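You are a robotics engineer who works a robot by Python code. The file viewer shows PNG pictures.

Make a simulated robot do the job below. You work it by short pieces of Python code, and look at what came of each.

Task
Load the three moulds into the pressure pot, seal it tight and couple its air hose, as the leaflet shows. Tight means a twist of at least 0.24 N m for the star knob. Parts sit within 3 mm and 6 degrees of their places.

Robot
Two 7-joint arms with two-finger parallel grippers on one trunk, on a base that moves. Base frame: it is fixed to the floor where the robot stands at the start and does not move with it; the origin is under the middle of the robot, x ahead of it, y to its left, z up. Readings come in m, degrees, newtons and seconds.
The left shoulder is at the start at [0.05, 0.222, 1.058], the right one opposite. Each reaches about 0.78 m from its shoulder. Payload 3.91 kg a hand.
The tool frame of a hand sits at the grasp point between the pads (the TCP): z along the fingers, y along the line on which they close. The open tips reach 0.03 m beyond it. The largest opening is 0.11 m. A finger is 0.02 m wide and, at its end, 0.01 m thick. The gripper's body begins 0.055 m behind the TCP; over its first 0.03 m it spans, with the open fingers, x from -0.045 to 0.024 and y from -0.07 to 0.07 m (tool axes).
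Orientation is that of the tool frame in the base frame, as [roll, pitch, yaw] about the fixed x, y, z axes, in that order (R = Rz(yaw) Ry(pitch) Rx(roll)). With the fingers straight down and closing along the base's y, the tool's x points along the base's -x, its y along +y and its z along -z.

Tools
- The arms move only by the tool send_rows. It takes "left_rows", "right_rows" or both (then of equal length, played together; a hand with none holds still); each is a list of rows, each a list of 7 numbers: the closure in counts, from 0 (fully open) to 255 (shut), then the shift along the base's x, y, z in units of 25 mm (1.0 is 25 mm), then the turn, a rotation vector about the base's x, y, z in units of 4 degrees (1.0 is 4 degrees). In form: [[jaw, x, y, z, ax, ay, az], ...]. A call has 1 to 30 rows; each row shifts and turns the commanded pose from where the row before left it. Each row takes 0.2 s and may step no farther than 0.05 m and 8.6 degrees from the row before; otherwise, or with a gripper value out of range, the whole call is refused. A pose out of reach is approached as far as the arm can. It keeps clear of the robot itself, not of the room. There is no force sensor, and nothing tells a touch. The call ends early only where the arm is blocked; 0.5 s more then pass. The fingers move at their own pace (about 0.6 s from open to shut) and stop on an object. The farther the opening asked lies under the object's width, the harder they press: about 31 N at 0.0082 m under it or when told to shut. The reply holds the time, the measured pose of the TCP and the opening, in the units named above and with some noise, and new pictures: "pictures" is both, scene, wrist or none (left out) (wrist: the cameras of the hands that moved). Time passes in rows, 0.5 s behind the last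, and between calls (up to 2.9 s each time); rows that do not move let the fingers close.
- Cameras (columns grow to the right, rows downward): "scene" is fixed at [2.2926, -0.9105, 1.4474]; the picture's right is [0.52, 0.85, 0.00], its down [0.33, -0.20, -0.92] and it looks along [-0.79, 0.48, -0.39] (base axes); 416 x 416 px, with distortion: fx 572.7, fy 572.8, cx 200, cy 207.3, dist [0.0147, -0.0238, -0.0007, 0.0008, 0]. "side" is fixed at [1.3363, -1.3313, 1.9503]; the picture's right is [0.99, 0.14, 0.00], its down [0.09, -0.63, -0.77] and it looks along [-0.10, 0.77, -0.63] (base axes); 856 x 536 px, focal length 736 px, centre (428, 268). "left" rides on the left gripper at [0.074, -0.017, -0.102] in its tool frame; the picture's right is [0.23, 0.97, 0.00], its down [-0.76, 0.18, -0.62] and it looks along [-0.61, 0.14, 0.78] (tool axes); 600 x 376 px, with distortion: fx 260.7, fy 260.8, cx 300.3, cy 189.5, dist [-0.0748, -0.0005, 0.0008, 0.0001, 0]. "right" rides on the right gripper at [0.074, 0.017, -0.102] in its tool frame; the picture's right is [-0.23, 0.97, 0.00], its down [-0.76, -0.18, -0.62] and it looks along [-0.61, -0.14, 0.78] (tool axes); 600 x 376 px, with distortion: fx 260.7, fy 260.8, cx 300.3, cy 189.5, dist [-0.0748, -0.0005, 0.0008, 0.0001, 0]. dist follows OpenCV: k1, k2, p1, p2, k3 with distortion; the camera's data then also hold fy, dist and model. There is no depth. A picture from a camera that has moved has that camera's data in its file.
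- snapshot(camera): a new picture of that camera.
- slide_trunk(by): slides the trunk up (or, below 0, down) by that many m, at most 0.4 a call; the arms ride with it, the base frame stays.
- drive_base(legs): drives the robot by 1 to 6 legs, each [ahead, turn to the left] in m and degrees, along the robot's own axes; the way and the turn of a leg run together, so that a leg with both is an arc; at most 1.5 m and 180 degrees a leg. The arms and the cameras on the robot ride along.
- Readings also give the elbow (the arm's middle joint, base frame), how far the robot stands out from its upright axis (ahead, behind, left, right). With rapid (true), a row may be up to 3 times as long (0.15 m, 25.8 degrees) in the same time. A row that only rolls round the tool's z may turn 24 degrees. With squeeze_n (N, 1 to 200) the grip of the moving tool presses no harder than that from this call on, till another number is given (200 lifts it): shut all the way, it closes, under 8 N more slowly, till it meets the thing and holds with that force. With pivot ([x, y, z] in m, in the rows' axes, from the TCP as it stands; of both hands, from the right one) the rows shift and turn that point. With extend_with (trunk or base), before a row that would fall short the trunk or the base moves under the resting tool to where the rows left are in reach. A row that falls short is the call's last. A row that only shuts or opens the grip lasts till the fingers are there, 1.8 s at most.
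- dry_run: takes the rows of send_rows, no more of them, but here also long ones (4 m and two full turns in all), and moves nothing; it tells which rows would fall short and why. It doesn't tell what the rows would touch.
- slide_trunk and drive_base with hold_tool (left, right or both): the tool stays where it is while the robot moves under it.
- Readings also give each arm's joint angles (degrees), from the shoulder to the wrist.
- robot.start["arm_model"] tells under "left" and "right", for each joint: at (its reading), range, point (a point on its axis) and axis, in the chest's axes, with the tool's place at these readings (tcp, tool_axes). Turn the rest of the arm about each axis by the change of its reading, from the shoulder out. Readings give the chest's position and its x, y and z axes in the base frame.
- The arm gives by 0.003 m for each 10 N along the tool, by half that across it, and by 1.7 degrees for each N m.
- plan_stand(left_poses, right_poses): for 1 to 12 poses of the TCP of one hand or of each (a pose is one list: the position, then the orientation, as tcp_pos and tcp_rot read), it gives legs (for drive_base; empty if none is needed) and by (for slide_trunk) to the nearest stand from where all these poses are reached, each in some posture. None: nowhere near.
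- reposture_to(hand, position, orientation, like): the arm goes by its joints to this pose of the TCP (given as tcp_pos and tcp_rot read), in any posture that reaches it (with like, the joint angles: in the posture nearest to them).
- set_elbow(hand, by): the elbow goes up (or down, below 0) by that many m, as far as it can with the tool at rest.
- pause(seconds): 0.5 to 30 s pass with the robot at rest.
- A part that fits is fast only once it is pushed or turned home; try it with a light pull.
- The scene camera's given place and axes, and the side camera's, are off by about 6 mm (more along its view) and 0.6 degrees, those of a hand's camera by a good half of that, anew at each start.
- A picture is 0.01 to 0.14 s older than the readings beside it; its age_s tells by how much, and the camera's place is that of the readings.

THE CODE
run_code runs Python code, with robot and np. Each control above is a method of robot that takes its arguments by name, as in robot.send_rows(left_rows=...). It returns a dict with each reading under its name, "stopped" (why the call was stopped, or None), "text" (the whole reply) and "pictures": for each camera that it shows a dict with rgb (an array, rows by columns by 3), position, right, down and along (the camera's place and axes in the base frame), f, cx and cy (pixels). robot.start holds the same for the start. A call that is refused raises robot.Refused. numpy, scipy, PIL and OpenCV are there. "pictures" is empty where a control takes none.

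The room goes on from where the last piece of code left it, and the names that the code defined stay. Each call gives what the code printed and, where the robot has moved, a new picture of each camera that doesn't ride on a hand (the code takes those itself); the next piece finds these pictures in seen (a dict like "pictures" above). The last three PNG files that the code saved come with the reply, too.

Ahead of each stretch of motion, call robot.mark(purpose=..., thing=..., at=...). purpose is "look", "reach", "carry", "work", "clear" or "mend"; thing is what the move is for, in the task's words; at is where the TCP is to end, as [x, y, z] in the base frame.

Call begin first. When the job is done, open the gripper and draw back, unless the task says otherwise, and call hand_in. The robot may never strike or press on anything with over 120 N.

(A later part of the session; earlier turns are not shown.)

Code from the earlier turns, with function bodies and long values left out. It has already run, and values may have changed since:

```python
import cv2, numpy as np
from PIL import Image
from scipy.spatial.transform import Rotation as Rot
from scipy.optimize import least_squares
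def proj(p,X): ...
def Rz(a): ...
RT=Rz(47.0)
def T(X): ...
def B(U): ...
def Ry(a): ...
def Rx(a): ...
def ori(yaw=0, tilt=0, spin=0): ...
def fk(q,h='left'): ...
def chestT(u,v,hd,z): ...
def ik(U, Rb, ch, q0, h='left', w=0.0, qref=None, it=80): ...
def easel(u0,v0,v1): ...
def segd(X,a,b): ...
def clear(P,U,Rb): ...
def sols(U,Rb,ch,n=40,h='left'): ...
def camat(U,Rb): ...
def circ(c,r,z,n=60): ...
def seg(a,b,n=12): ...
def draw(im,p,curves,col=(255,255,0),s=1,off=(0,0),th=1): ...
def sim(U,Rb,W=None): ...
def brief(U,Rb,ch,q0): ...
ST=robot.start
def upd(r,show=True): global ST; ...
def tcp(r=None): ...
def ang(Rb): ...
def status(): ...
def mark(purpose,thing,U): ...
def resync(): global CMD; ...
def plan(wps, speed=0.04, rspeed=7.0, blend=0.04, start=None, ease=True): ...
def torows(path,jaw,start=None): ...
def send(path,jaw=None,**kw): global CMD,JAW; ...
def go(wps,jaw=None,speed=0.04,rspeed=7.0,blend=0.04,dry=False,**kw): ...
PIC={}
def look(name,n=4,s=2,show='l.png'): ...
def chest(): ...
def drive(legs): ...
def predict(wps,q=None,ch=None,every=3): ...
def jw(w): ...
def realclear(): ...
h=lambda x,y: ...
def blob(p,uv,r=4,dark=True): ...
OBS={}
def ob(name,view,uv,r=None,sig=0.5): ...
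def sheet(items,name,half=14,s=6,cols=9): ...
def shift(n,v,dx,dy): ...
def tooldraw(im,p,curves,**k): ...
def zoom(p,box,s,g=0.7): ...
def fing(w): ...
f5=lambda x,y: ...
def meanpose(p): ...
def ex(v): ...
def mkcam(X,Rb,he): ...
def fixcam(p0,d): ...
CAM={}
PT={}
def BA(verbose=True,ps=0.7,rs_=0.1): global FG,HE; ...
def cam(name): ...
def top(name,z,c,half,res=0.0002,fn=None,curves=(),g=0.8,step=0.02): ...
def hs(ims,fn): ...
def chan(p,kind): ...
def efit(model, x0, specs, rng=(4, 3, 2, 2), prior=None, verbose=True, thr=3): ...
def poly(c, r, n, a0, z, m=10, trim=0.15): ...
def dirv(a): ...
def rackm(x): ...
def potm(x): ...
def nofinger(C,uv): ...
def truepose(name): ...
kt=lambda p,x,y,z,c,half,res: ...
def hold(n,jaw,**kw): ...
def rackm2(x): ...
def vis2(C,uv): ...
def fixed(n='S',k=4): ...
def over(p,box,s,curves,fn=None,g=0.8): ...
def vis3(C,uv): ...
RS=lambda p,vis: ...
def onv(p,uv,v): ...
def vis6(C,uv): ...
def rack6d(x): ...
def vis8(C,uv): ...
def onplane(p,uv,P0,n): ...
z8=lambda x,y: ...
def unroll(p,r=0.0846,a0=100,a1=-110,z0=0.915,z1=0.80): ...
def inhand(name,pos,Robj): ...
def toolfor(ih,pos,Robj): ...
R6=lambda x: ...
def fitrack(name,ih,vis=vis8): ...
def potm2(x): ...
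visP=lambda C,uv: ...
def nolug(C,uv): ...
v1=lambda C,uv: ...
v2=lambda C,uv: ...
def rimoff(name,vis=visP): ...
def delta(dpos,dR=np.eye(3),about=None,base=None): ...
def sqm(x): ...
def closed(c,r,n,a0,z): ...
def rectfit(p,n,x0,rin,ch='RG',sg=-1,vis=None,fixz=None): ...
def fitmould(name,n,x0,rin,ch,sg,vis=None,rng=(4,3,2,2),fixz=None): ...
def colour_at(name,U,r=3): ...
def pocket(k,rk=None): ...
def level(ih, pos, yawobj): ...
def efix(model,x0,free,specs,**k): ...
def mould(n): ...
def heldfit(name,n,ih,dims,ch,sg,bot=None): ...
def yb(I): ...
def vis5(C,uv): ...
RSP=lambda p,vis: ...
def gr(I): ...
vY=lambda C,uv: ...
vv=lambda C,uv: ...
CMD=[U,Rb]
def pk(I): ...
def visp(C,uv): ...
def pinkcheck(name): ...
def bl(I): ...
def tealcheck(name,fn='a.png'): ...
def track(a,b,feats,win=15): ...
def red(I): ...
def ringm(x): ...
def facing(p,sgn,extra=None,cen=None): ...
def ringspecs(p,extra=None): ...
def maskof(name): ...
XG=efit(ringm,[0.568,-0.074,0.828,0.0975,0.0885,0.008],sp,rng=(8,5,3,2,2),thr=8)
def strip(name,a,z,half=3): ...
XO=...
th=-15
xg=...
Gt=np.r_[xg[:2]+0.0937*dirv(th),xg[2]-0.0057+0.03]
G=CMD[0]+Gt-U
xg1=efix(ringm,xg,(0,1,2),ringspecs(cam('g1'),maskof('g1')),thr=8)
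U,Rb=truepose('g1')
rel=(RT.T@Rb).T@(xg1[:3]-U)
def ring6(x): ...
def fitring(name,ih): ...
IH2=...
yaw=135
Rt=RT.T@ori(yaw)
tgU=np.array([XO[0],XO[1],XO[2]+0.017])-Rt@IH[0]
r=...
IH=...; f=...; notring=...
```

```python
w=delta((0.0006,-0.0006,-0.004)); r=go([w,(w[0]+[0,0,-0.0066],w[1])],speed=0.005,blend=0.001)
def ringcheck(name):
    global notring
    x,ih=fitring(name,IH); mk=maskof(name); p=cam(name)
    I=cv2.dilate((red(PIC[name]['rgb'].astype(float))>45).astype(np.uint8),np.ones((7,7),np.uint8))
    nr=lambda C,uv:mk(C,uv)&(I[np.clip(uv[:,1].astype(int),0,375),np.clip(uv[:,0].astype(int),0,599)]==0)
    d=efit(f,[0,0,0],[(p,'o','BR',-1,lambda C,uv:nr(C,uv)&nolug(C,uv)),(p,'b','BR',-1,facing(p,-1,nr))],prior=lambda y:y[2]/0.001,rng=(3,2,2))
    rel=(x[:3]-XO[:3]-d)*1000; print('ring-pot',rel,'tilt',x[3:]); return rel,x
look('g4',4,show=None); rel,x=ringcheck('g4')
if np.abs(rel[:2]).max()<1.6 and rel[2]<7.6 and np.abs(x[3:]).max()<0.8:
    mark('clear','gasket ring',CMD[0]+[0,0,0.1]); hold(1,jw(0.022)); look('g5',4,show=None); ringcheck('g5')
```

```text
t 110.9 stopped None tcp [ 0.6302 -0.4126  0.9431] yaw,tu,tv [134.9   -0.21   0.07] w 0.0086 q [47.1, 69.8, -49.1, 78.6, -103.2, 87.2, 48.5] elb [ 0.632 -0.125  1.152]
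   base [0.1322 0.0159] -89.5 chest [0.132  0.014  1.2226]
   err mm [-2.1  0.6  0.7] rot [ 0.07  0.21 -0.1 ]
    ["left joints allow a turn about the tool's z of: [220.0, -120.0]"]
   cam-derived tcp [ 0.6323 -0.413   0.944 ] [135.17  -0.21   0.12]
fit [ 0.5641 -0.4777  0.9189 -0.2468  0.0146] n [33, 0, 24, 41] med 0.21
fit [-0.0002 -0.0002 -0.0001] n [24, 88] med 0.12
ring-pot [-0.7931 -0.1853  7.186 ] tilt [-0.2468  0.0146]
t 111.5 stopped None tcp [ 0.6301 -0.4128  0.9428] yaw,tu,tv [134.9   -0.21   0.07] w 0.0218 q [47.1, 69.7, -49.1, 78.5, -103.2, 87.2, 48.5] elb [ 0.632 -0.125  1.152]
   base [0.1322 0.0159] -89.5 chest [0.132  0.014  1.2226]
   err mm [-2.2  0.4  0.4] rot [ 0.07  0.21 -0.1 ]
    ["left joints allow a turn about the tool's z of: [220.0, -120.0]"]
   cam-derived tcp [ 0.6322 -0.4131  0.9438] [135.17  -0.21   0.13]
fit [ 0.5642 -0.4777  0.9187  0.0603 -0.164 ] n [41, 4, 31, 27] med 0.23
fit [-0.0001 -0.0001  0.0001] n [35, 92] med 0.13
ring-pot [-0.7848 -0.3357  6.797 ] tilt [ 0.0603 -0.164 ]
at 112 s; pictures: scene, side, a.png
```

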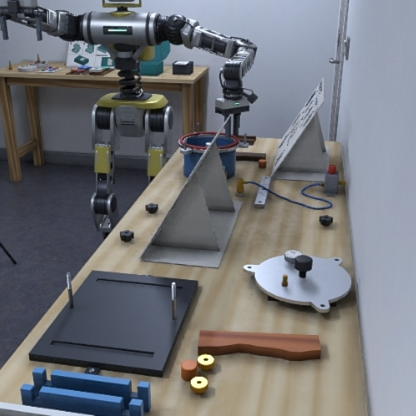

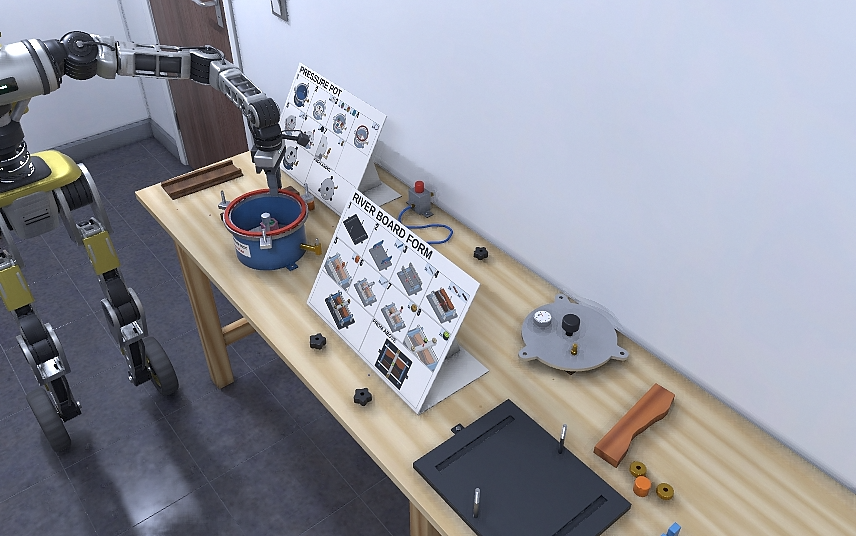

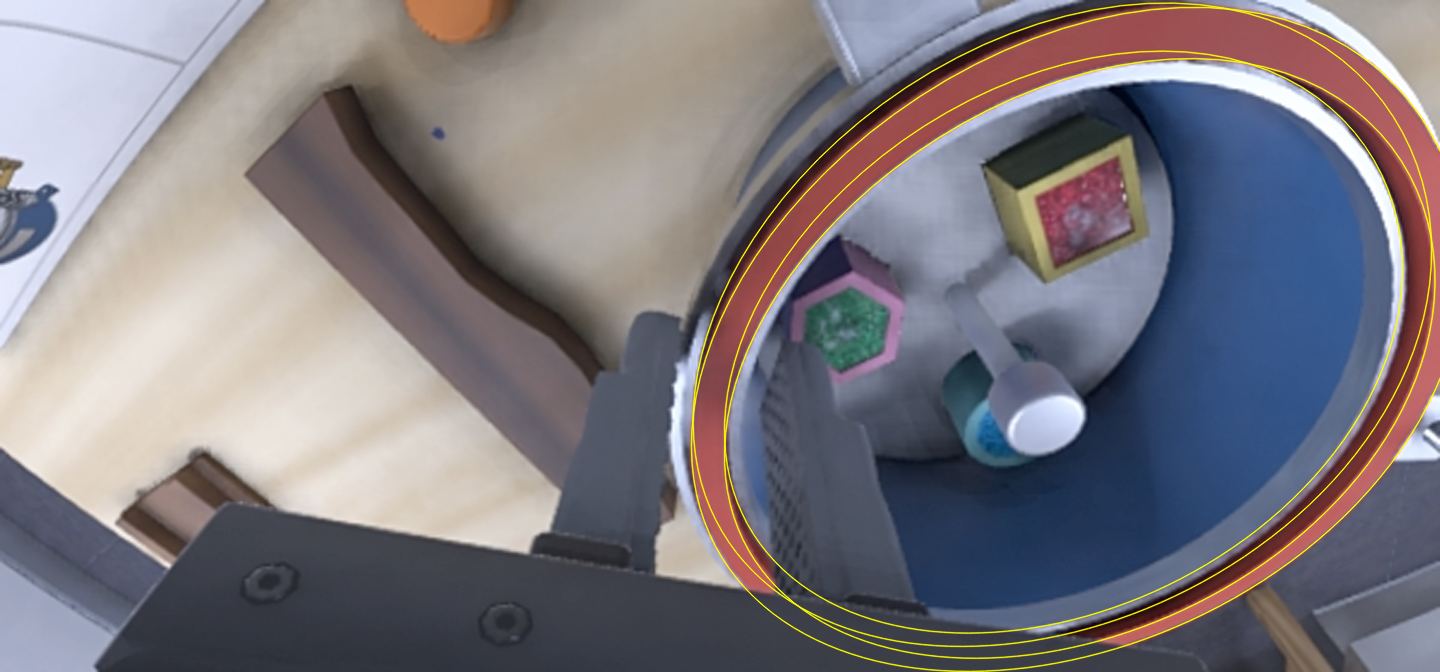

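```python
mark('clear','gasket ring',CMD[0]+[0,0,0.06])
path=plan([(CMD[0]+[0,0,0.07],CMD[1]),((0.70,-0.32,1.085),ori(120)),((0.80,-0.17,1.11),ori(101))],speed=0.04,blend=0.05)
jaws=[jw(0.022) if u[2]<0.98 else jw(0.07) for u,R_ in path]
d=robot.dry_run(left_rows=torows(path,jaws))['text']; print(d)
if d.startswith('every'):
    mark('reach','lid',(0.90,-1.185,0.877)); r=send(path,jaws); realclear()
Cn=fixed('C'); b=ST['robot x, y, heading']; bu,bv,_=T([b[0],b[1],0])
cs=[seg((bu+y,bv-0.08,0.1),(bu+y,bv-0.08,1.0)) for y in(0.2,0.25)]+[seg((0.394,bv-0.08,0.77),(0.394,bv-0.08,0.803))]
over(Cn,(80,70,220,260),5,cs,'a.png');
```

```text
every row is in reach
t 114.4 stopped None tcp [ 0.7988 -0.1693  1.1102] yaw,tu,tv [100.8    0.14   0.33] w 0.0696 q [57.4, 116.2, -62.3, 80.9, -76.3, 90.4, -21.6] elb [0.63  0.062 1.293]
   base [0.1322 0.0159] -89.5 chest [0.1318 0.0146 1.224 ]
   err mm [-1.2  0.7  0.2] rot [ 0.33 -0.14 -0.2 ]
    ["left joints allow a turn about the tool's z of: [150.0, -200.0]"]
fk err [ 0.3 -0.7 -0.8] {'e1': (0.138, 0.109), 'e2': (0.534, 0.488), 'wall': (0.163, 0.139), 'pot': (0.359, 0.327)}
at 114 s; pictures: scene, side, a.png
```

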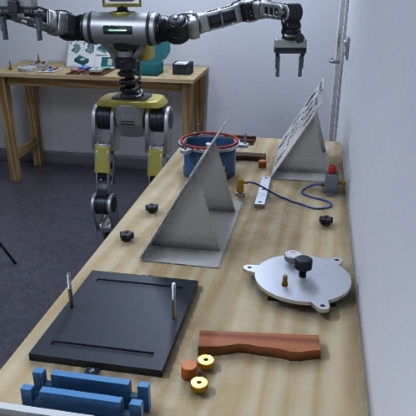

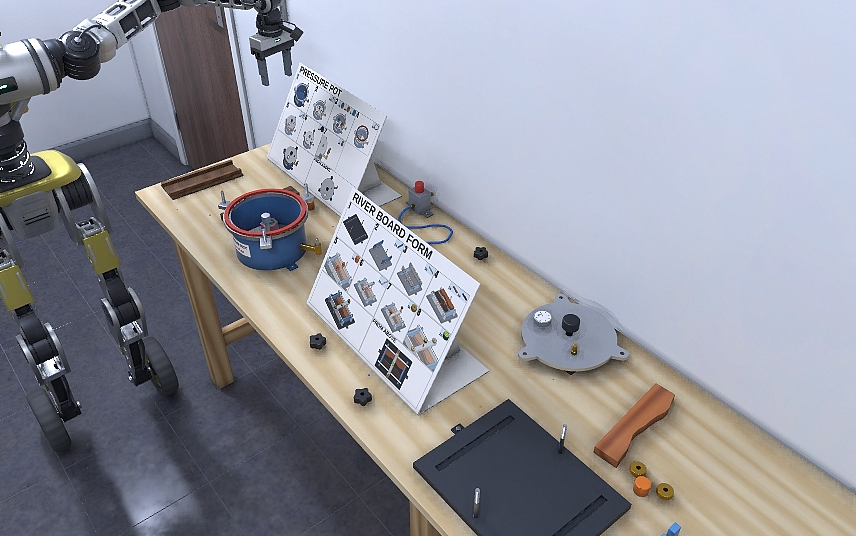

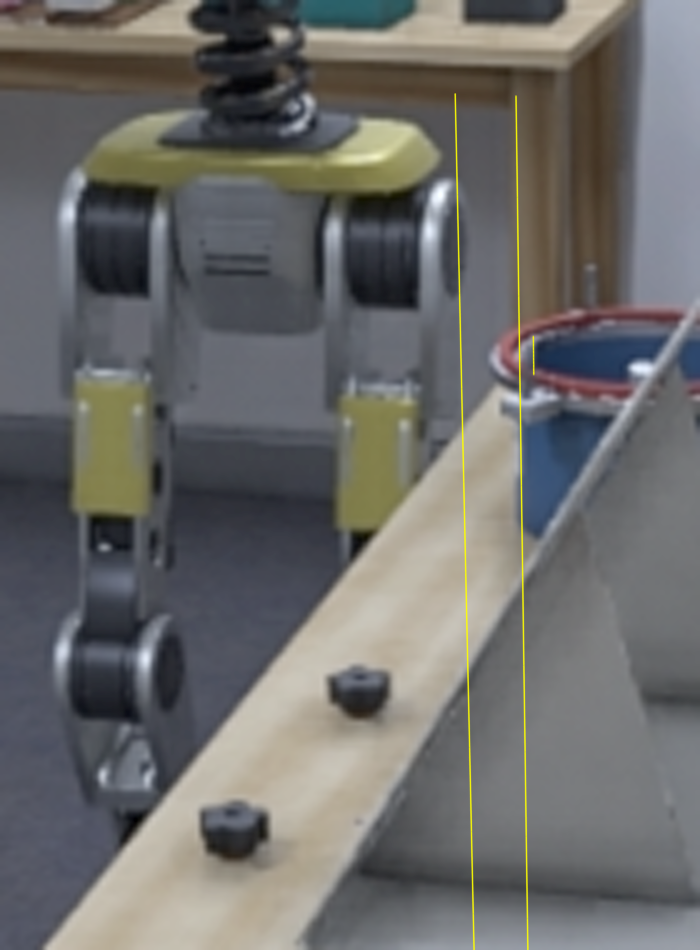

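```python
def basepose():
    b=ST['robot x, y, heading']; c=T(ST['chest position']); return c[0],c[1],b[2]-47
def scurve(u1,v1,h1=-90):
    u0,v0,h0=basepose()
    def simb(x):
        u,v,hd=u0,v0,np.radians(h0)
        for L,a in((x[0]/2,x[1]),(x[0]/2,h1-h0-x[1])):
            for i in range(40): hd+=np.radians(a)/80; u+=L/40*np.cos(hd); v+=L/40*np.sin(hd); hd+=np.radians(a)/80
        return [u-u1,v-v1]
    s=least_squares(simb,[v0-v1,0]).x; legs=[[float(s[0]/2),float(s[1])],[float(s[0]/2),float(h1-h0-s[1])]]; print('legs',np.round(legs,3).tolist()); return legs
drive(scurve(0.165,-1.01)); look('l0',5); realclear()
```

```text
legs [[0.513, 2.967], [0.513, -3.467]]
t 120.1 stopped None tcp [ 0.845  -1.1904  1.1119] yaw,tu,tv [101.6    0.16   0.24] w 0.0696 q [57.4, 116.4, -62.3, 81.0, -76.2, 90.3, -21.5] elb [ 0.668 -0.963  1.296]
   base [ 0.175  -1.0117] -89.1 chest [ 0.1758 -1.014   1.2245]
   cam-derived tcp [ 0.8452 -1.1914  1.1099] [101.67  -0.02   0.14]
fk err [ 0.1 -0.6 -1.2] {'e1': (0.509, 0.626), 'e2': (0.169, 0.145), 'wall': (0.117, 0.093), 'pot': (0.471, 0.644)}
at 120 s; pictures: scene, side, l.png
```

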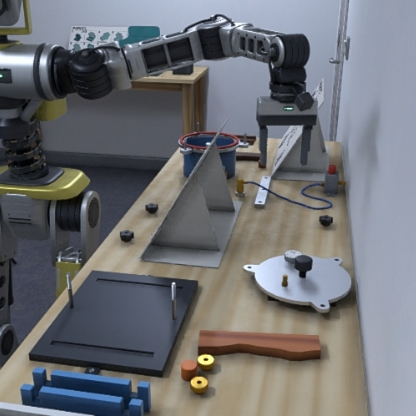

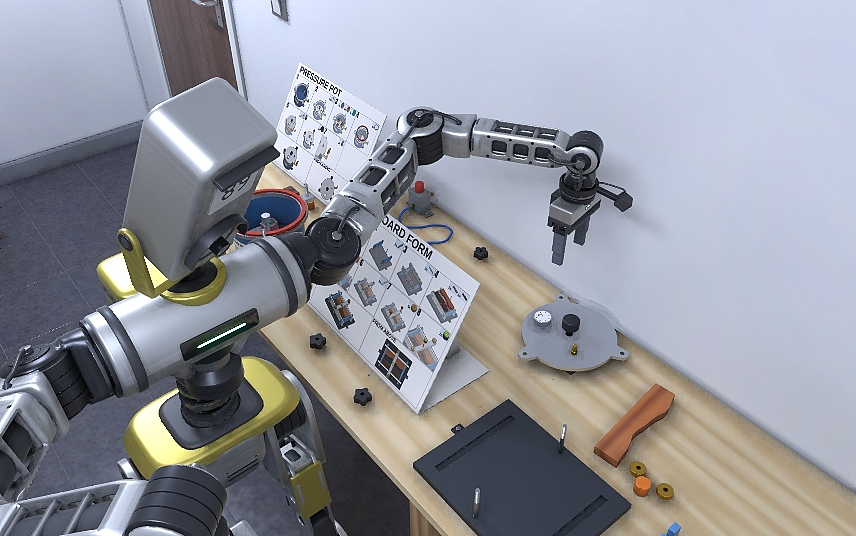

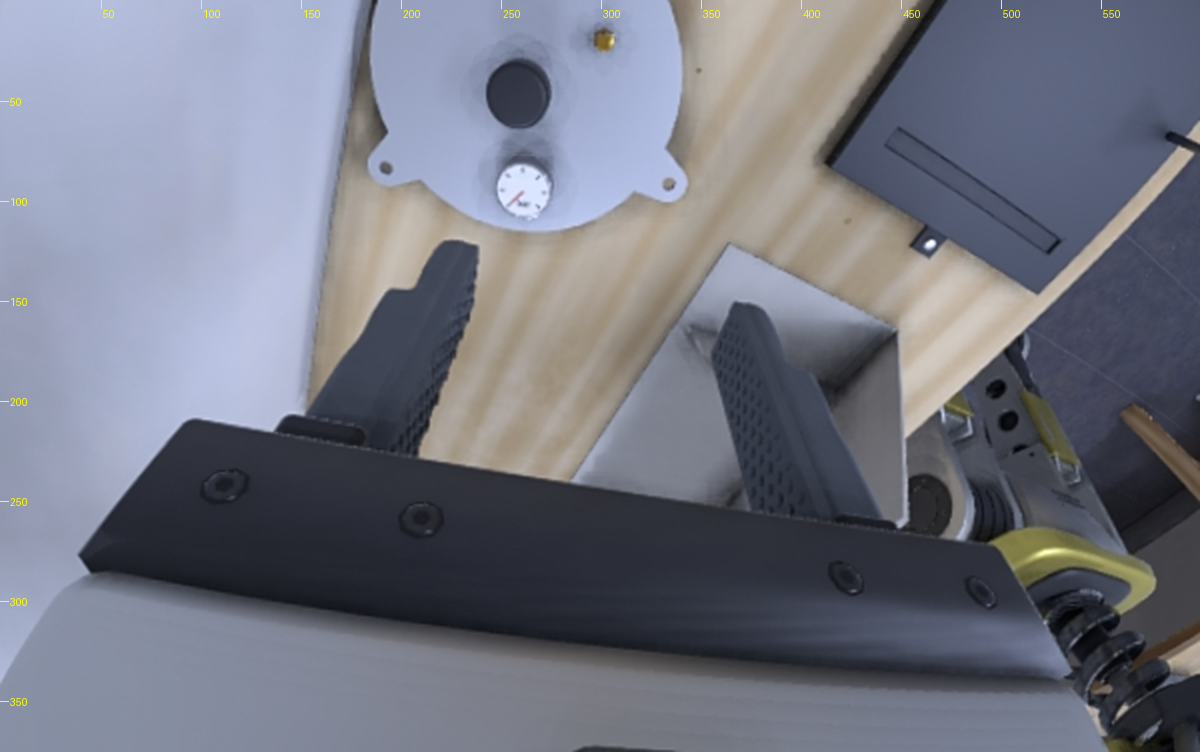

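```python
v='l0'; ob('h1',v,h(669,184),r=5); ob('h2',v,h(385,168),r=5); ob('gauge',v,h(524,191),sig=0.7)
BA(False); print({k:PT[k].round(4) for k in('h1','h2','h3','gauge','s1','s2','s3')})
def lidm(x): # cx,cy,z,yaw(h3),R,Rh,rh,zk,rk
    d={'o':circ(x[:2],x[4],x[2],180),'k':circ(x[:2],x[8],x[2]+x[7],40)}
    for i in range(3): d['h%d'%i]=circ(x[:2]+x[5]*dirv(x[3]+120*i),x[6],x[2],20)
    return d
c=(PT['h1']+PT['h2']+PT['h3'])/3; a3=np.degrees(np.arctan2(*(PT['h3']-c)[1::-1]))
def lidvis(p,mk,a3,cen):
    fc=facing(p,-1,mk)
    def g(C,uv):
        a=np.degrees(np.arctan2(C[:,1]-cen[1],C[:,0]-cen[0]))-a3; return fc(C,uv)&(np.abs((a+60)%120-60)>14)
    return g
sp=[]
for n in('l0','rack0','rack1','rack3','rack5','y0','y4'):
    p=cam(n); mk=maskof(n); sp+=[(p,'o','BR',-1,lambda C,uv,g=lidvis(p,mk,a3,c):g(C,uv)&(C[:,0]<0.98)),(p,'k','gray',1,facing(p,-1,mk))]+[(p,'h%d'%i,'B',1,mk) for i in range(3)]
XL=efit(lidm,[c[0],c[1],c[2],a3,0.104,0.119,0.005,0.043,0.018],sp,rng=(3,2,2),thr=6)
cs=list(lidm(XL).values())+[circ(XL,XL[8],XL[2]+XL[7]-0.02),circ(XL,XL[4],XL[2]-0.006)]
hs([over(cam('l0'),(170,0,360,130),5,cs),over(fixed('C'),(235,235,365,320),7.64,cs)[:650][np.r_[0:649,648]]],'a.png')
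```

```text
he [-1.8   0.54  3.98  0.27  0.03 -0.23] sd [0.41 0.21 0.85 0.05 0.07 0.05] fg [ 9.49  0.84 29.68] rms 0.48
{'h1': array([ 0.7825, -1.1664,  0.8259]), 'h2': array([ 0.9746, -1.0911,  0.8251]), 'h3': array([ 0.9432, -1.2952,  0.8255]), 'gauge': array([ 0.8764, -1.1248,  0.8461]), 's1': array([ 0.5061, -0.5806,  0.9446]), 's2': array([ 0.5057, -0.374 ,  0.9451]), 's3': array([ 0.6837, -0.4775,  0.9451])}
fit [  0.9002  -1.1842   0.8255 -68.6587   0.1029   0.119    0.0044   0.0422   0.0181] n [69, 22, 0, 21, 21, 6, 21, 0, 21, 0, 45, 19, 21, 0, 21, 44, 13, 21, 0, 21, 40, 21, 21, 0, 21, 46, 21, 0, 21, 21, 20, 21, 21, 21, 7] med 0.12
at 120 s; pictures: a.png
```

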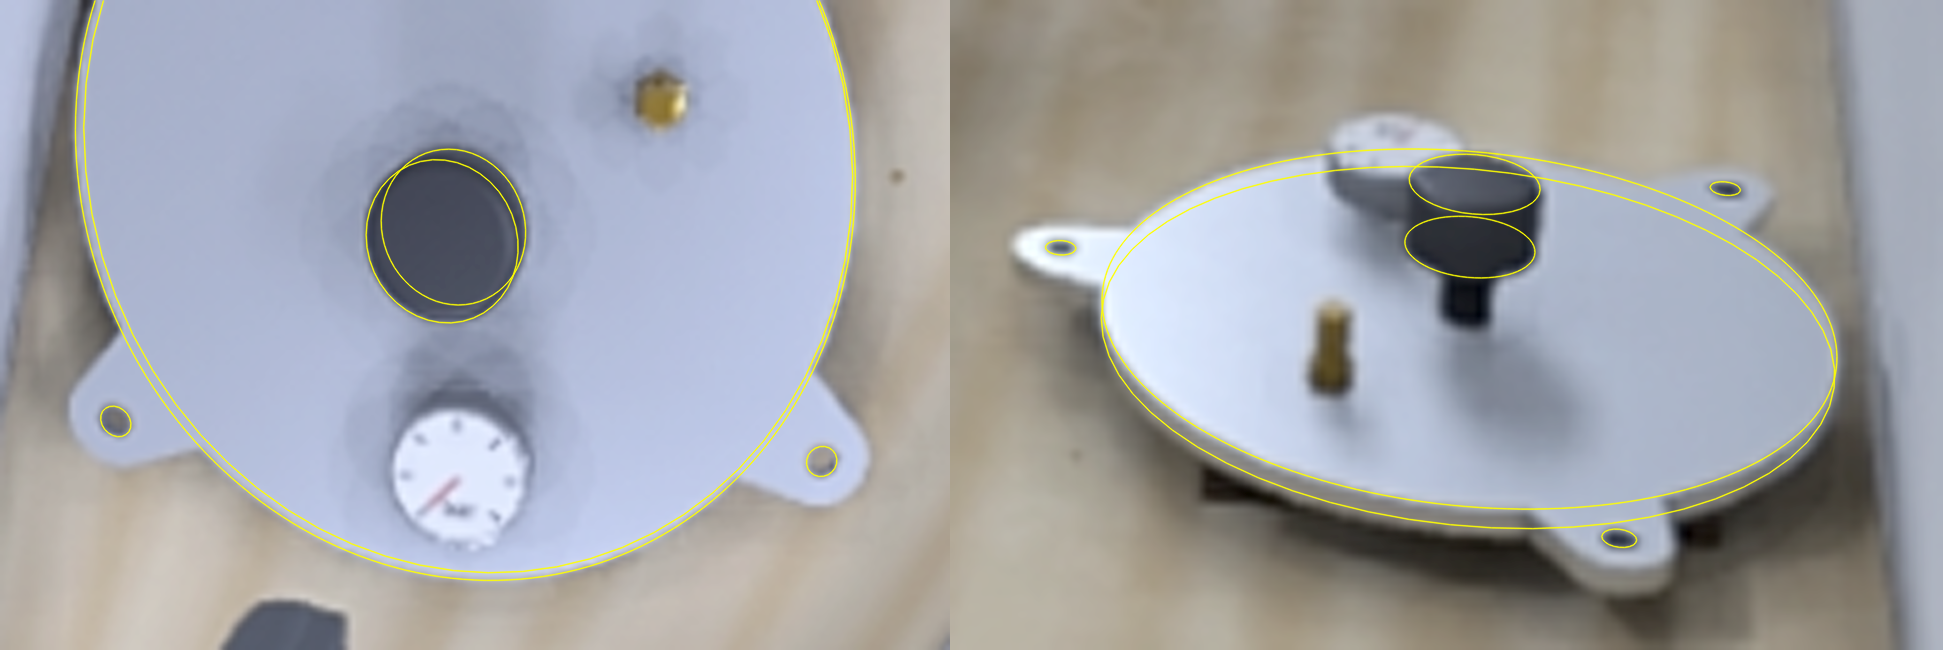

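```python
U,Rb=truepose('l0'); CMD=[U,Rb]
G=np.array([XL[0],XL[1],0.871]); mark('reach','lid',G)
predict([(G+[0,0,0.1],ori(101.3)),(G,ori(101.3))],every=4)
r=go([(G+[-0.005,0,0.13],ori(101.3)),(G+[0,0,0.055],ori(101.3))],jaw=jw(0.06),blend=0.04,speed=0.035)
def lidspecs(name,x,rim=True):
    p=cam(name); mk=maskof(name)
    return [(p,'k','gray',1,facing(p,-1,mk))]+[(p,'h%d'%i,'B',1,mk) for i in range(3)]+([(p,'o','BR',-1,lambda C,uv,g=lidvis(p,mk,x[3],x):g(C,uv)&(C[:,0]<0.98))] if rim else [])
if r:
    look('l1',4); realclear(); xl=efix(lidm,XL,(0,1,2,3),lidspecs('l1',XL),rng=(3,2,2),thr=6); print(truepose('l1')[0])
```

```text
[ 0.892 -1.185  0.988] [ 59. 107. -84.  67. -72.  72. -32.] err 0.0000 elbow [ 0.689 -0.998  1.26 ] {'e1': 0.519, 'e2': 0.139, 'wall': 0.045, 'pot': 0.478}
[ 0.9   -1.184  0.871] [  57.   93. -105.   53.  -54.   55.  -42.] err 0.0000 elbow [ 0.697 -1.053  1.219] {'e1': 0.552, 'e2': 0.091, 'wall': 0.037, 'pot': 0.49}
t 122.6 stopped None tcp [ 0.8996 -1.185   0.9254] yaw,tu,tv [101.1   -0.08   0.39] w 0.0597 q [54.7, 100.0, -92.4, 59.3, -63.8, 62.4, -37.4] elb [ 0.695 -1.026  1.242]
   base [ 0.1749 -1.0122] -89.1 chest [ 0.1756 -1.014   1.2243]
   err mm [-0.5 -0.8 -0.6] rot [ 0.39  0.08 -0.2 ]
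    ["left joints allow a turn about the tool's z of: [130.0, -210.0]"]
   cam-derived tcp [ 0.9012 -1.1845  0.9254] [101.21  -0.25   0.24]
fk err [1.1 1.4 0.1] {'e1': (0.536, 0.615), 'e2': (0.116, 0.163), 'wall': (0.061, 0.038), 'pot': (0.485, 0.612)}
fit [  0.9003  -1.1844   0.8267 -68.6096] n [20, 0, 5, 21, 59] med 0.25
[ 0.9004 -1.1847  0.9254]
at 123 s; pictures: scene, side, l.png
```

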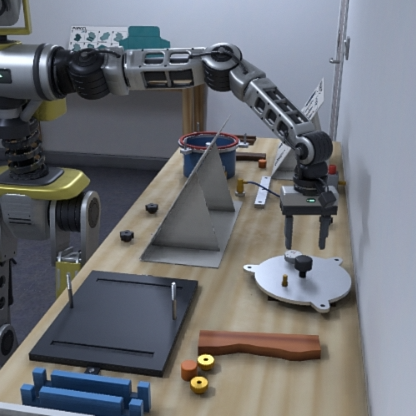

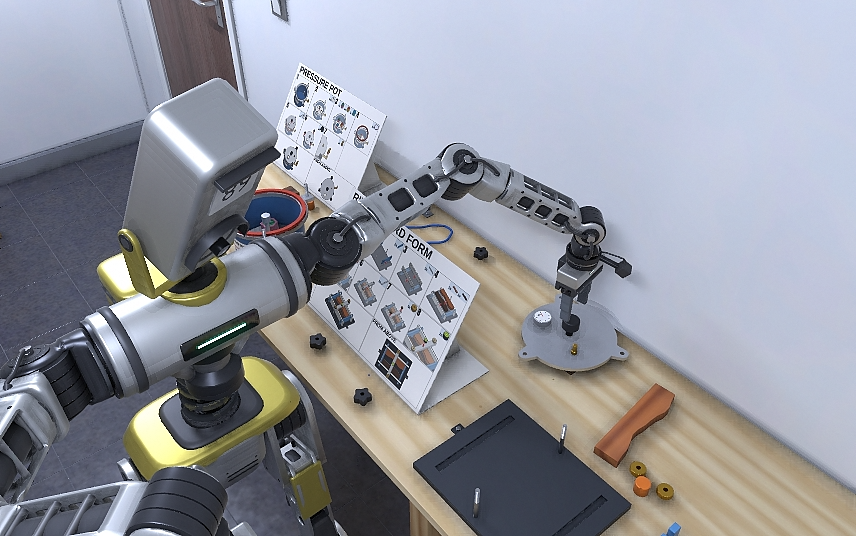

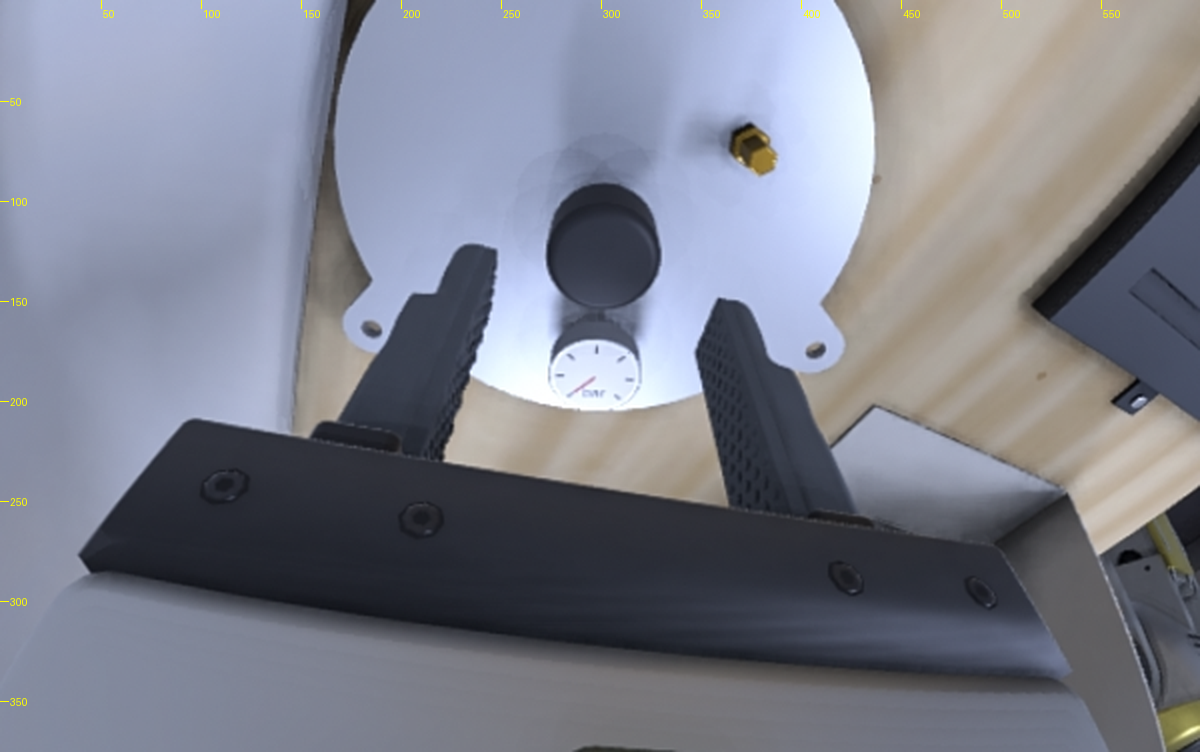

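```python
U,Rb=truepose('l1'); G=CMD[0]+np.r_[xl[:2]-U[:2],xl[2]+0.0445-U[2]]
r=go([(G,ori(101.4))],jaw=jw(0.05),speed=0.02)
look('l2',4,show=None); realclear(); xl=efix(lidm,xl,(0,1,2,3),lidspecs('l2',xl),rng=(3,2,2),thr=6); U,Rb=truepose('l2'); print((xl[:3]-U)*1000)
if np.linalg.norm(xl[:2]-U[:2])<0.003:
    mark('carry','lid',(0.565,-0.4773,0.971))
    r=hold(1,255)
    if 0.032<r['left_grip_width']<0.038:
        look('l3',4,show=None); xl=efix(lidm,xl,(0,1,2,3),lidspecs('l3',xl),rng=(3,2,2),thr=6); IH=inhand('l3',xl[:3],Rz(xl[3])); print(IH[0]*1000)
        W=[(G+[-0.004,0,0.05],ori(101.4)),((0.83,-1.21,1.04),ori(140)),((0.777,-1.24,1.145),ori(170))]
        r=go(W,speed=0.028,rspeed=6,blend=0.03)
        if r: look('l4',4); realclear()
```

```text
t 124.0 stopped None tcp [ 0.8997 -1.1843  0.8711] yaw,tu,tv [101.1   -0.08   0.39] w 0.0495 q [51.1, 93.2, -100.4, 53.0, -53.7, 54.6, -42.5] elb [ 0.697 -1.053  1.22 ]
   base [ 0.1749 -1.0122] -89.1 chest [ 0.1756 -1.0142  1.2243]
   err mm [-0.3 -0.4 -0.7] rot [ 0.39  0.08 -0.3 ]
    ["left joints allow a turn about the tool's z of: [130.0, -210.0]"]
   cam-derived tcp [ 0.9012 -1.1836  0.8712] [101.11  -0.24   0.25]
fk err [0.5 1.9 0.2] {'e1': (0.553, 0.617), 'e2': (0.091, 0.181), 'wall': (0.062, 0.038), 'pot': (0.49, 0.609)}
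fit [  0.9003  -1.1851   0.8263 -68.7194] n [16, 0, 21, 21, 27] med 0.14
[ -0.167   -1.1499 -44.9187]
t 124.6 stopped None tcp [ 0.8994 -1.1844  0.8711] yaw,tu,tv [101.1   -0.18   0.37] w 0.0371 q [51.1, 93.2, -100.3, 53.0, -53.7, 54.6, -42.4] elb [ 0.697 -1.053  1.22 ]
   base [ 0.1749 -1.0122] -89.1 chest [ 0.1756 -1.0141  1.2243]
   err mm [-0.6 -0.6 -0.7] rot [ 0.37  0.18 -0.3 ]
    ["left joints allow a turn about the tool's z of: [130.0, -210.0]"]
   cam-derived tcp [ 0.9008 -1.1838  0.8713] [101.1   -0.28   0.25]
fit [  0.9002  -1.1851   0.8261 -68.7372] n [9, 0, 21, 21, 31] med 0.14
[ 1.316   0.0348 45.0257]
t 128.7 stopped None tcp [ 0.7772 -1.2396  1.1457] yaw,tu,tv [169.8   -0.06   0.21] w 0.0371 q [50.4, 116.1, -48.0, 92.6, -73.7, 94.6, 62.0] elb [ 0.667 -0.972  1.308]
   base [ 0.1749 -1.0122] -89.1 chest [ 0.1767 -1.0152  1.223 ]
   err mm [0.2 0.4 0.7] rot [ 0.21  0.06 -0.2 ]
    ["left joints allow a turn about the tool's z of: [230.0, -140.0]"]
   cam-derived tcp [ 0.7781 -1.2404  1.1458] [169.76   0.09   0.12]
fk err [ 1.1 -0.1 -0.1] {'e1': (0.524, 0.682), 'e2': (0.177, 0.158), 'wall': (0.184, 0.133), 'pot': (0.481, 0.654)}
at 129 s; pictures: scene, side, l.png
```

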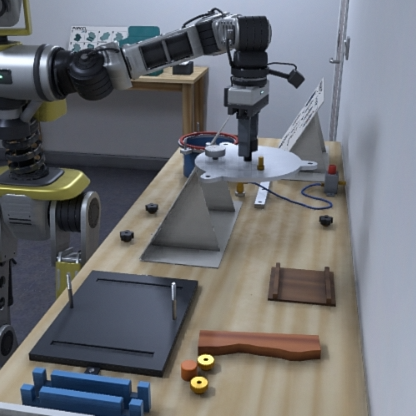

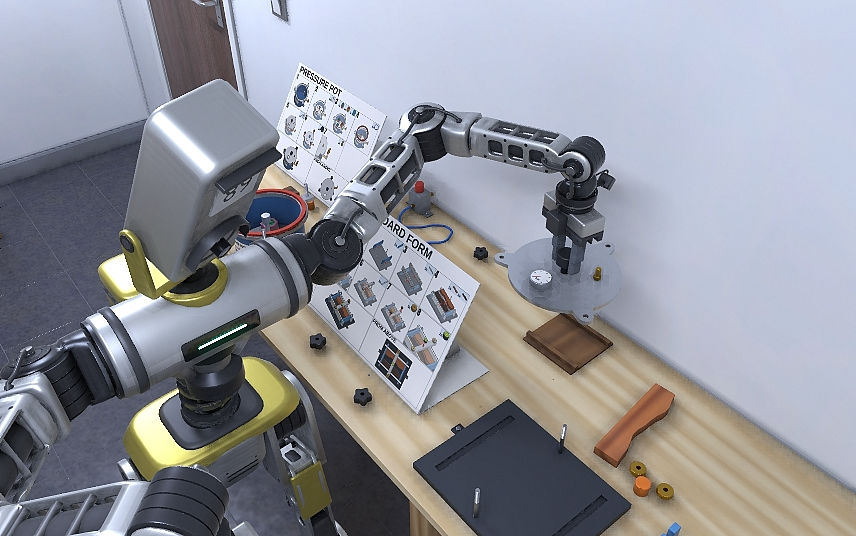

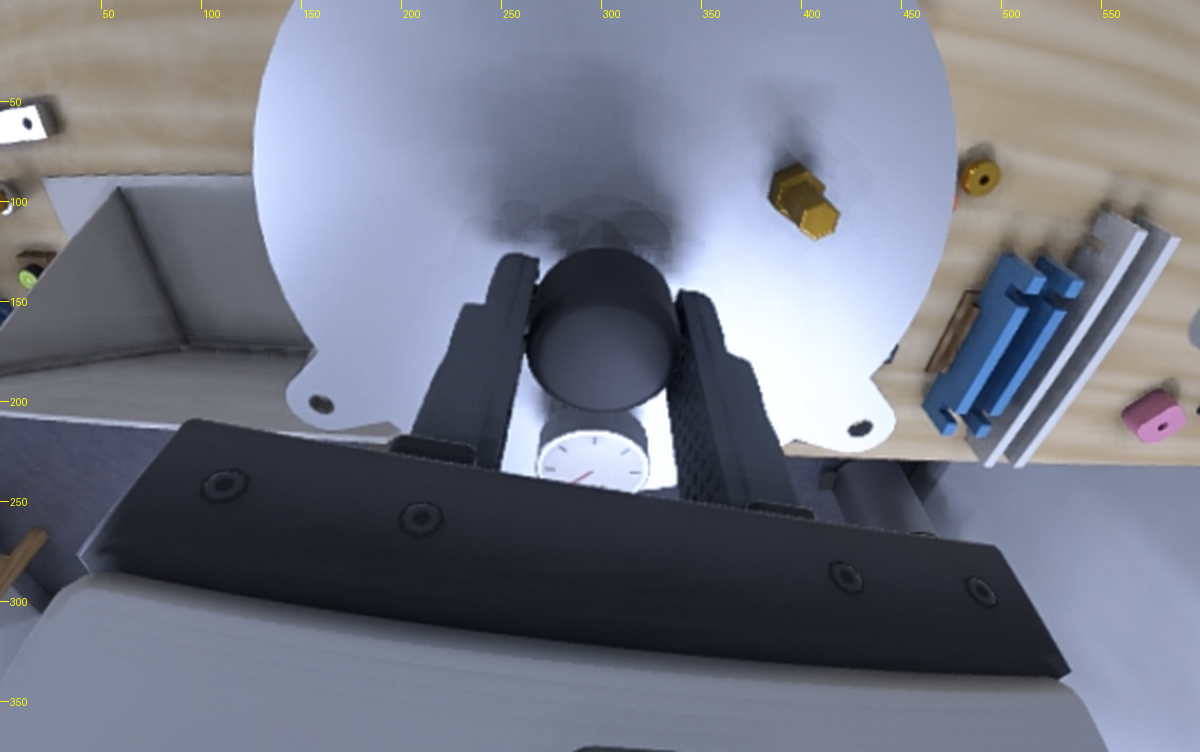

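```python
def lid6(x):
    d=lidm([0,0,0,0,*XL[4:]]); R=R6(x); return {k:c@R.T+x[:3] for k,c in d.items()}
def fitlid(name,ih,free=(0,1,2,3,4,5),rng=(4,3,2,2),holes=True):
    p=cam(name); U,Rb=truepose(name); Rt=RT.T@Rb; e=Rot.from_matrix(Rt@ih[1]).as_euler('XYZ',degrees=True); x0=[*(U+Rt@ih[0]),e[2],e[0],e[1]]; mk=maskof(name)
    sp=[(p,'k','gray',1,lambda C,uv:(uv[:,1]>196)&mk(C,uv)),(p,'o','gray',0,lidvis(p,mk,e[2],x0))]+([(p,'h%d'%i,'B',1,mk) for i in(1,2)] if holes else [])
    x=efix(lid6,x0,free,sp,rng=rng,thr=6); return x,inhand(name,x[:3],R6(x))
x,IH4=fitlid('l4',IH); print(IH4[0]*1000,IH[0]*1000)
Image.fromarray(np.vstack([zoom(PIC[n],(110,60,490,250),3) for n in('l3','l4')])).save('a.png')
SC=(PT['s1']+PT['s2']+PT['s3'])/3; SY=np.mean([(np.degrees(np.arctan2(*(PT[k]-SC)[1::-1]))+60)%120-60 for k in('s1','s2','s3')]); print(SC,SY,[np.linalg.norm((PT[k]-SC)[:2]) for k in('s1','s2','s3')])
drive(scurve(0.152,-0.21))
tg=toolfor(IH4,(SC[0],SC[1],SC[2]+0.008+0.02),Rz(SY)); print(tg[0],ang(tg[1]))
r=go([((0.62,-0.47,1.10),tg[1]),(tg[0]+[0,0,0.04],tg[1]),tg],speed=0.03,blend=0.04)
if r: look('l5',6)
```

```text
fit [ 0.7787 -1.2403  1.1003 -0.0842  0.2361 -0.5247] n [9, 50, 21, 21] med 0.13
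[ 1.0792  0.1616 45.4505] [ 1.316   0.0348 45.0257]
[ 0.5652 -0.4774  0.9449] 0.021950762842507743 [np.float64(0.11889169712112808), np.float64(0.11925949223969128), np.float64(0.11851678444955084)]
legs [[-0.403, 2.17], [-0.403, -3.07]]
t 133.4 stopped None tcp [ 0.7447 -0.4473  1.1457] yaw,tu,tv [168.7   -0.04   0.31] w 0.0371 q [50.4, 116.1, -48.0, 92.7, -73.6, 94.6, 61.9] elb [ 0.643 -0.175  1.307]
   base [ 0.1494 -0.2105] -89.9 chest [ 0.1474 -0.2104  1.2226]
[ 0.5645 -0.477   1.0184] (np.float64(169.88583983256314), np.float64(-0.5112924588385039), np.float64(-0.06713455465312085))
t 136.5 stopped None tcp [ 0.5631 -0.4743  1.0203] yaw,tu,tv [169.9   -0.61   0.01] w 0.0371 q [43.0, 108.5, -54.3, 128.0, -84.6, 73.9, 103.0] elb [ 0.654 -0.214  1.289]
   base [ 0.1494 -0.2099] -89.9 chest [ 0.1467 -0.2086  1.221 ]
   err mm [-1.4  2.7  1.9] rot [0.07 0.1  0.01]
    ["left joints allow a turn about the tool's z of: [270.0, -70.0]"]
   cam-derived tcp [ 0.564  -0.4753  1.0198] [169.98  -0.6   -0.06]
at 137 s; pictures: scene, side, a.png, l.png
```

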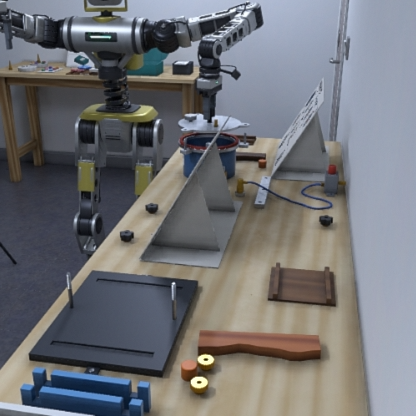

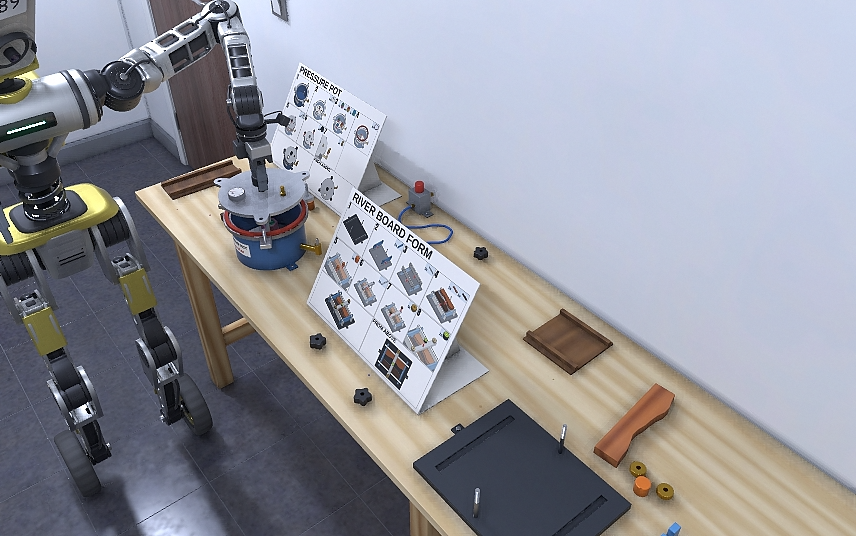

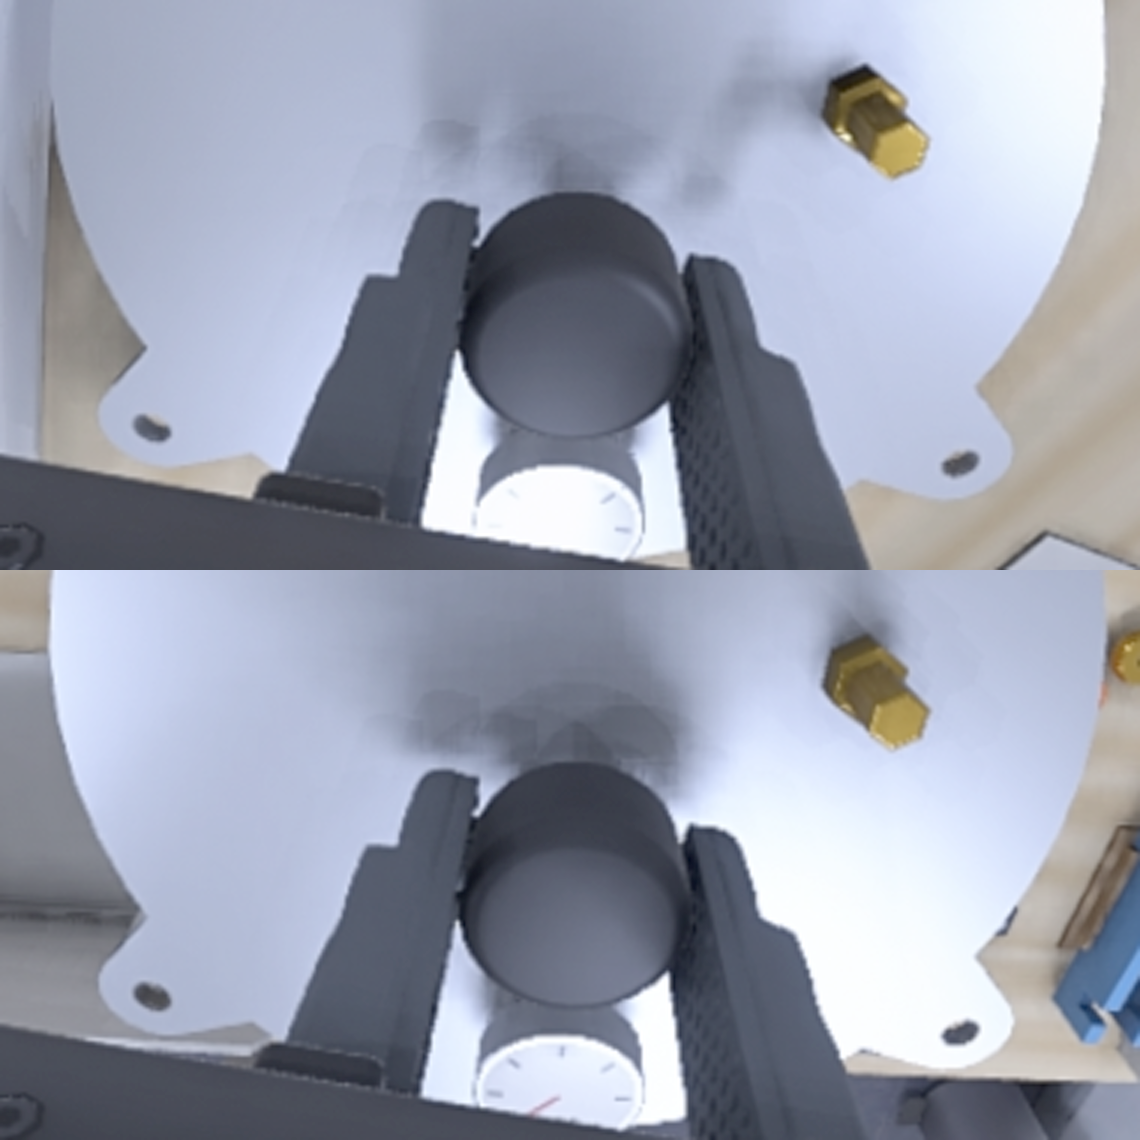

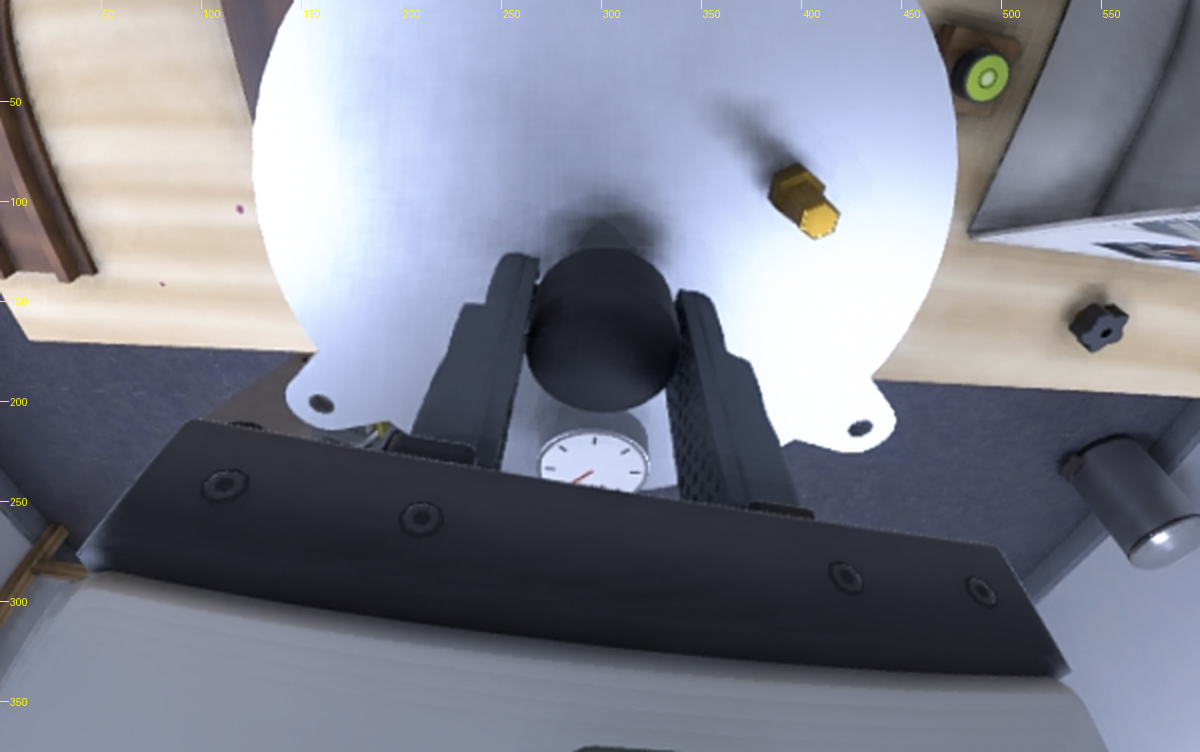

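```python
for v,x_,y_ in(('pot1',387,355),('pot2',437,265),('rack6',335,293),('rack12',262,246),('t6',993,246),('y5',591,440),('y9',594,436),('l5',987,78)):
    p=PIC[v]; q=dict(p); I=p['rgb'].astype(float); g=np.clip(I[...,1]-I[...,2],0,None); m=(g>45).astype(np.uint8)
    u,w=h(x_,y_); sub=np.zeros_like(m); sub[max(0,int(w)-14):int(w)+15,int(u)-14:int(u)+15]=1
    q['rgb']=np.repeat((255-np.clip(I[...,2]*1.0,0,255))[...,None],3,2).astype(np.uint8)
    ob('lv',v,blob(q,(u,w),3.5),sig=0.5)
ob('sp2','l5',h(240,209),r=4); ob('kA','l5',h(1106,333),r=3); ob('sp4','l5',h(162,284),r=3); ob('sp4','p0',h(729,293),r=3); ob('sp4','start',h(672,292),r=3); ob('e2BL','l5',h(971,237),sig=0.8)
sheet([(n,v,o[0]) for n in OBS for v,o in OBS[n].items() if v=='l5' or n in('lv','sp4')],'a.png')
BA(False)
def resid(v): print(v,{n:(proj(CAM[v],B(PT[n]))[0]-OBS[n][v][0]).round(1).tolist() for n in OBS if v in OBS[n] and n in PT})
resid('l5')
SC=(PT['s1']+PT['s2']+PT['s3'])/3; SY=np.mean([(np.degrees(np.arctan2(*(PT[k]-SC)[1::-1]))+60)%120-60 for k in('s1','s2','s3')]); print('studs',SC,SY)
def lidnow(name):
    U,Rb=truepose(name); Rt=RT.T@Rb; pos=U+Rt@IH[0]; e=Rot.from_matrix(Rt@IH[1]).as_euler('XYZ',degrees=True)
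    print('lid-studs mm',((pos-SC)*1000).round(2),'yaw',round(e[2]-SY,2),'tilt',e[:2].round(2),'tcp-cmd',((U-CMD[0])*1000).round(1)); return np.r_[pos,e[2],e[0],e[1]]
x=lidnow('l5')
def studs(): return [circ(PT[k],0.004,z,16) for k in('s1','s2','s3') for z in(0.944,0.912)]
Sn=fixed('S',10); Cn=fixed('C',10)
cs=list(lid6(x).values())+studs()
hs([over(Sn,(205,155,325,255),8,cs),over(Cn,(170,100,270,180),10,cs)],'b.png')
```

```text
he [-1.83  0.52  3.98  0.26  0.05 -0.24] sd [0.4  0.21 0.84 0.05 0.07 0.05] fg [ 9.49  0.84 29.69] rms 0.67
l5 {'kA': [0.0, -0.1], 'sp2': [0.3, 0.2], 'e2BL': [0.1, 0.4], 'lv': [0.1, 0.0], 'sp4': [-0.3, -0.3]}
studs [ 0.5651 -0.4773  0.945 ] 0.01991692869347143
lid-studs mm [-0.38  1.88 30.11] yaw 0.07 tilt [0.04 0.21] tcp-cmd [-0.7  1.9  1.7]
at 137 s; pictures: a.png, b.png
```

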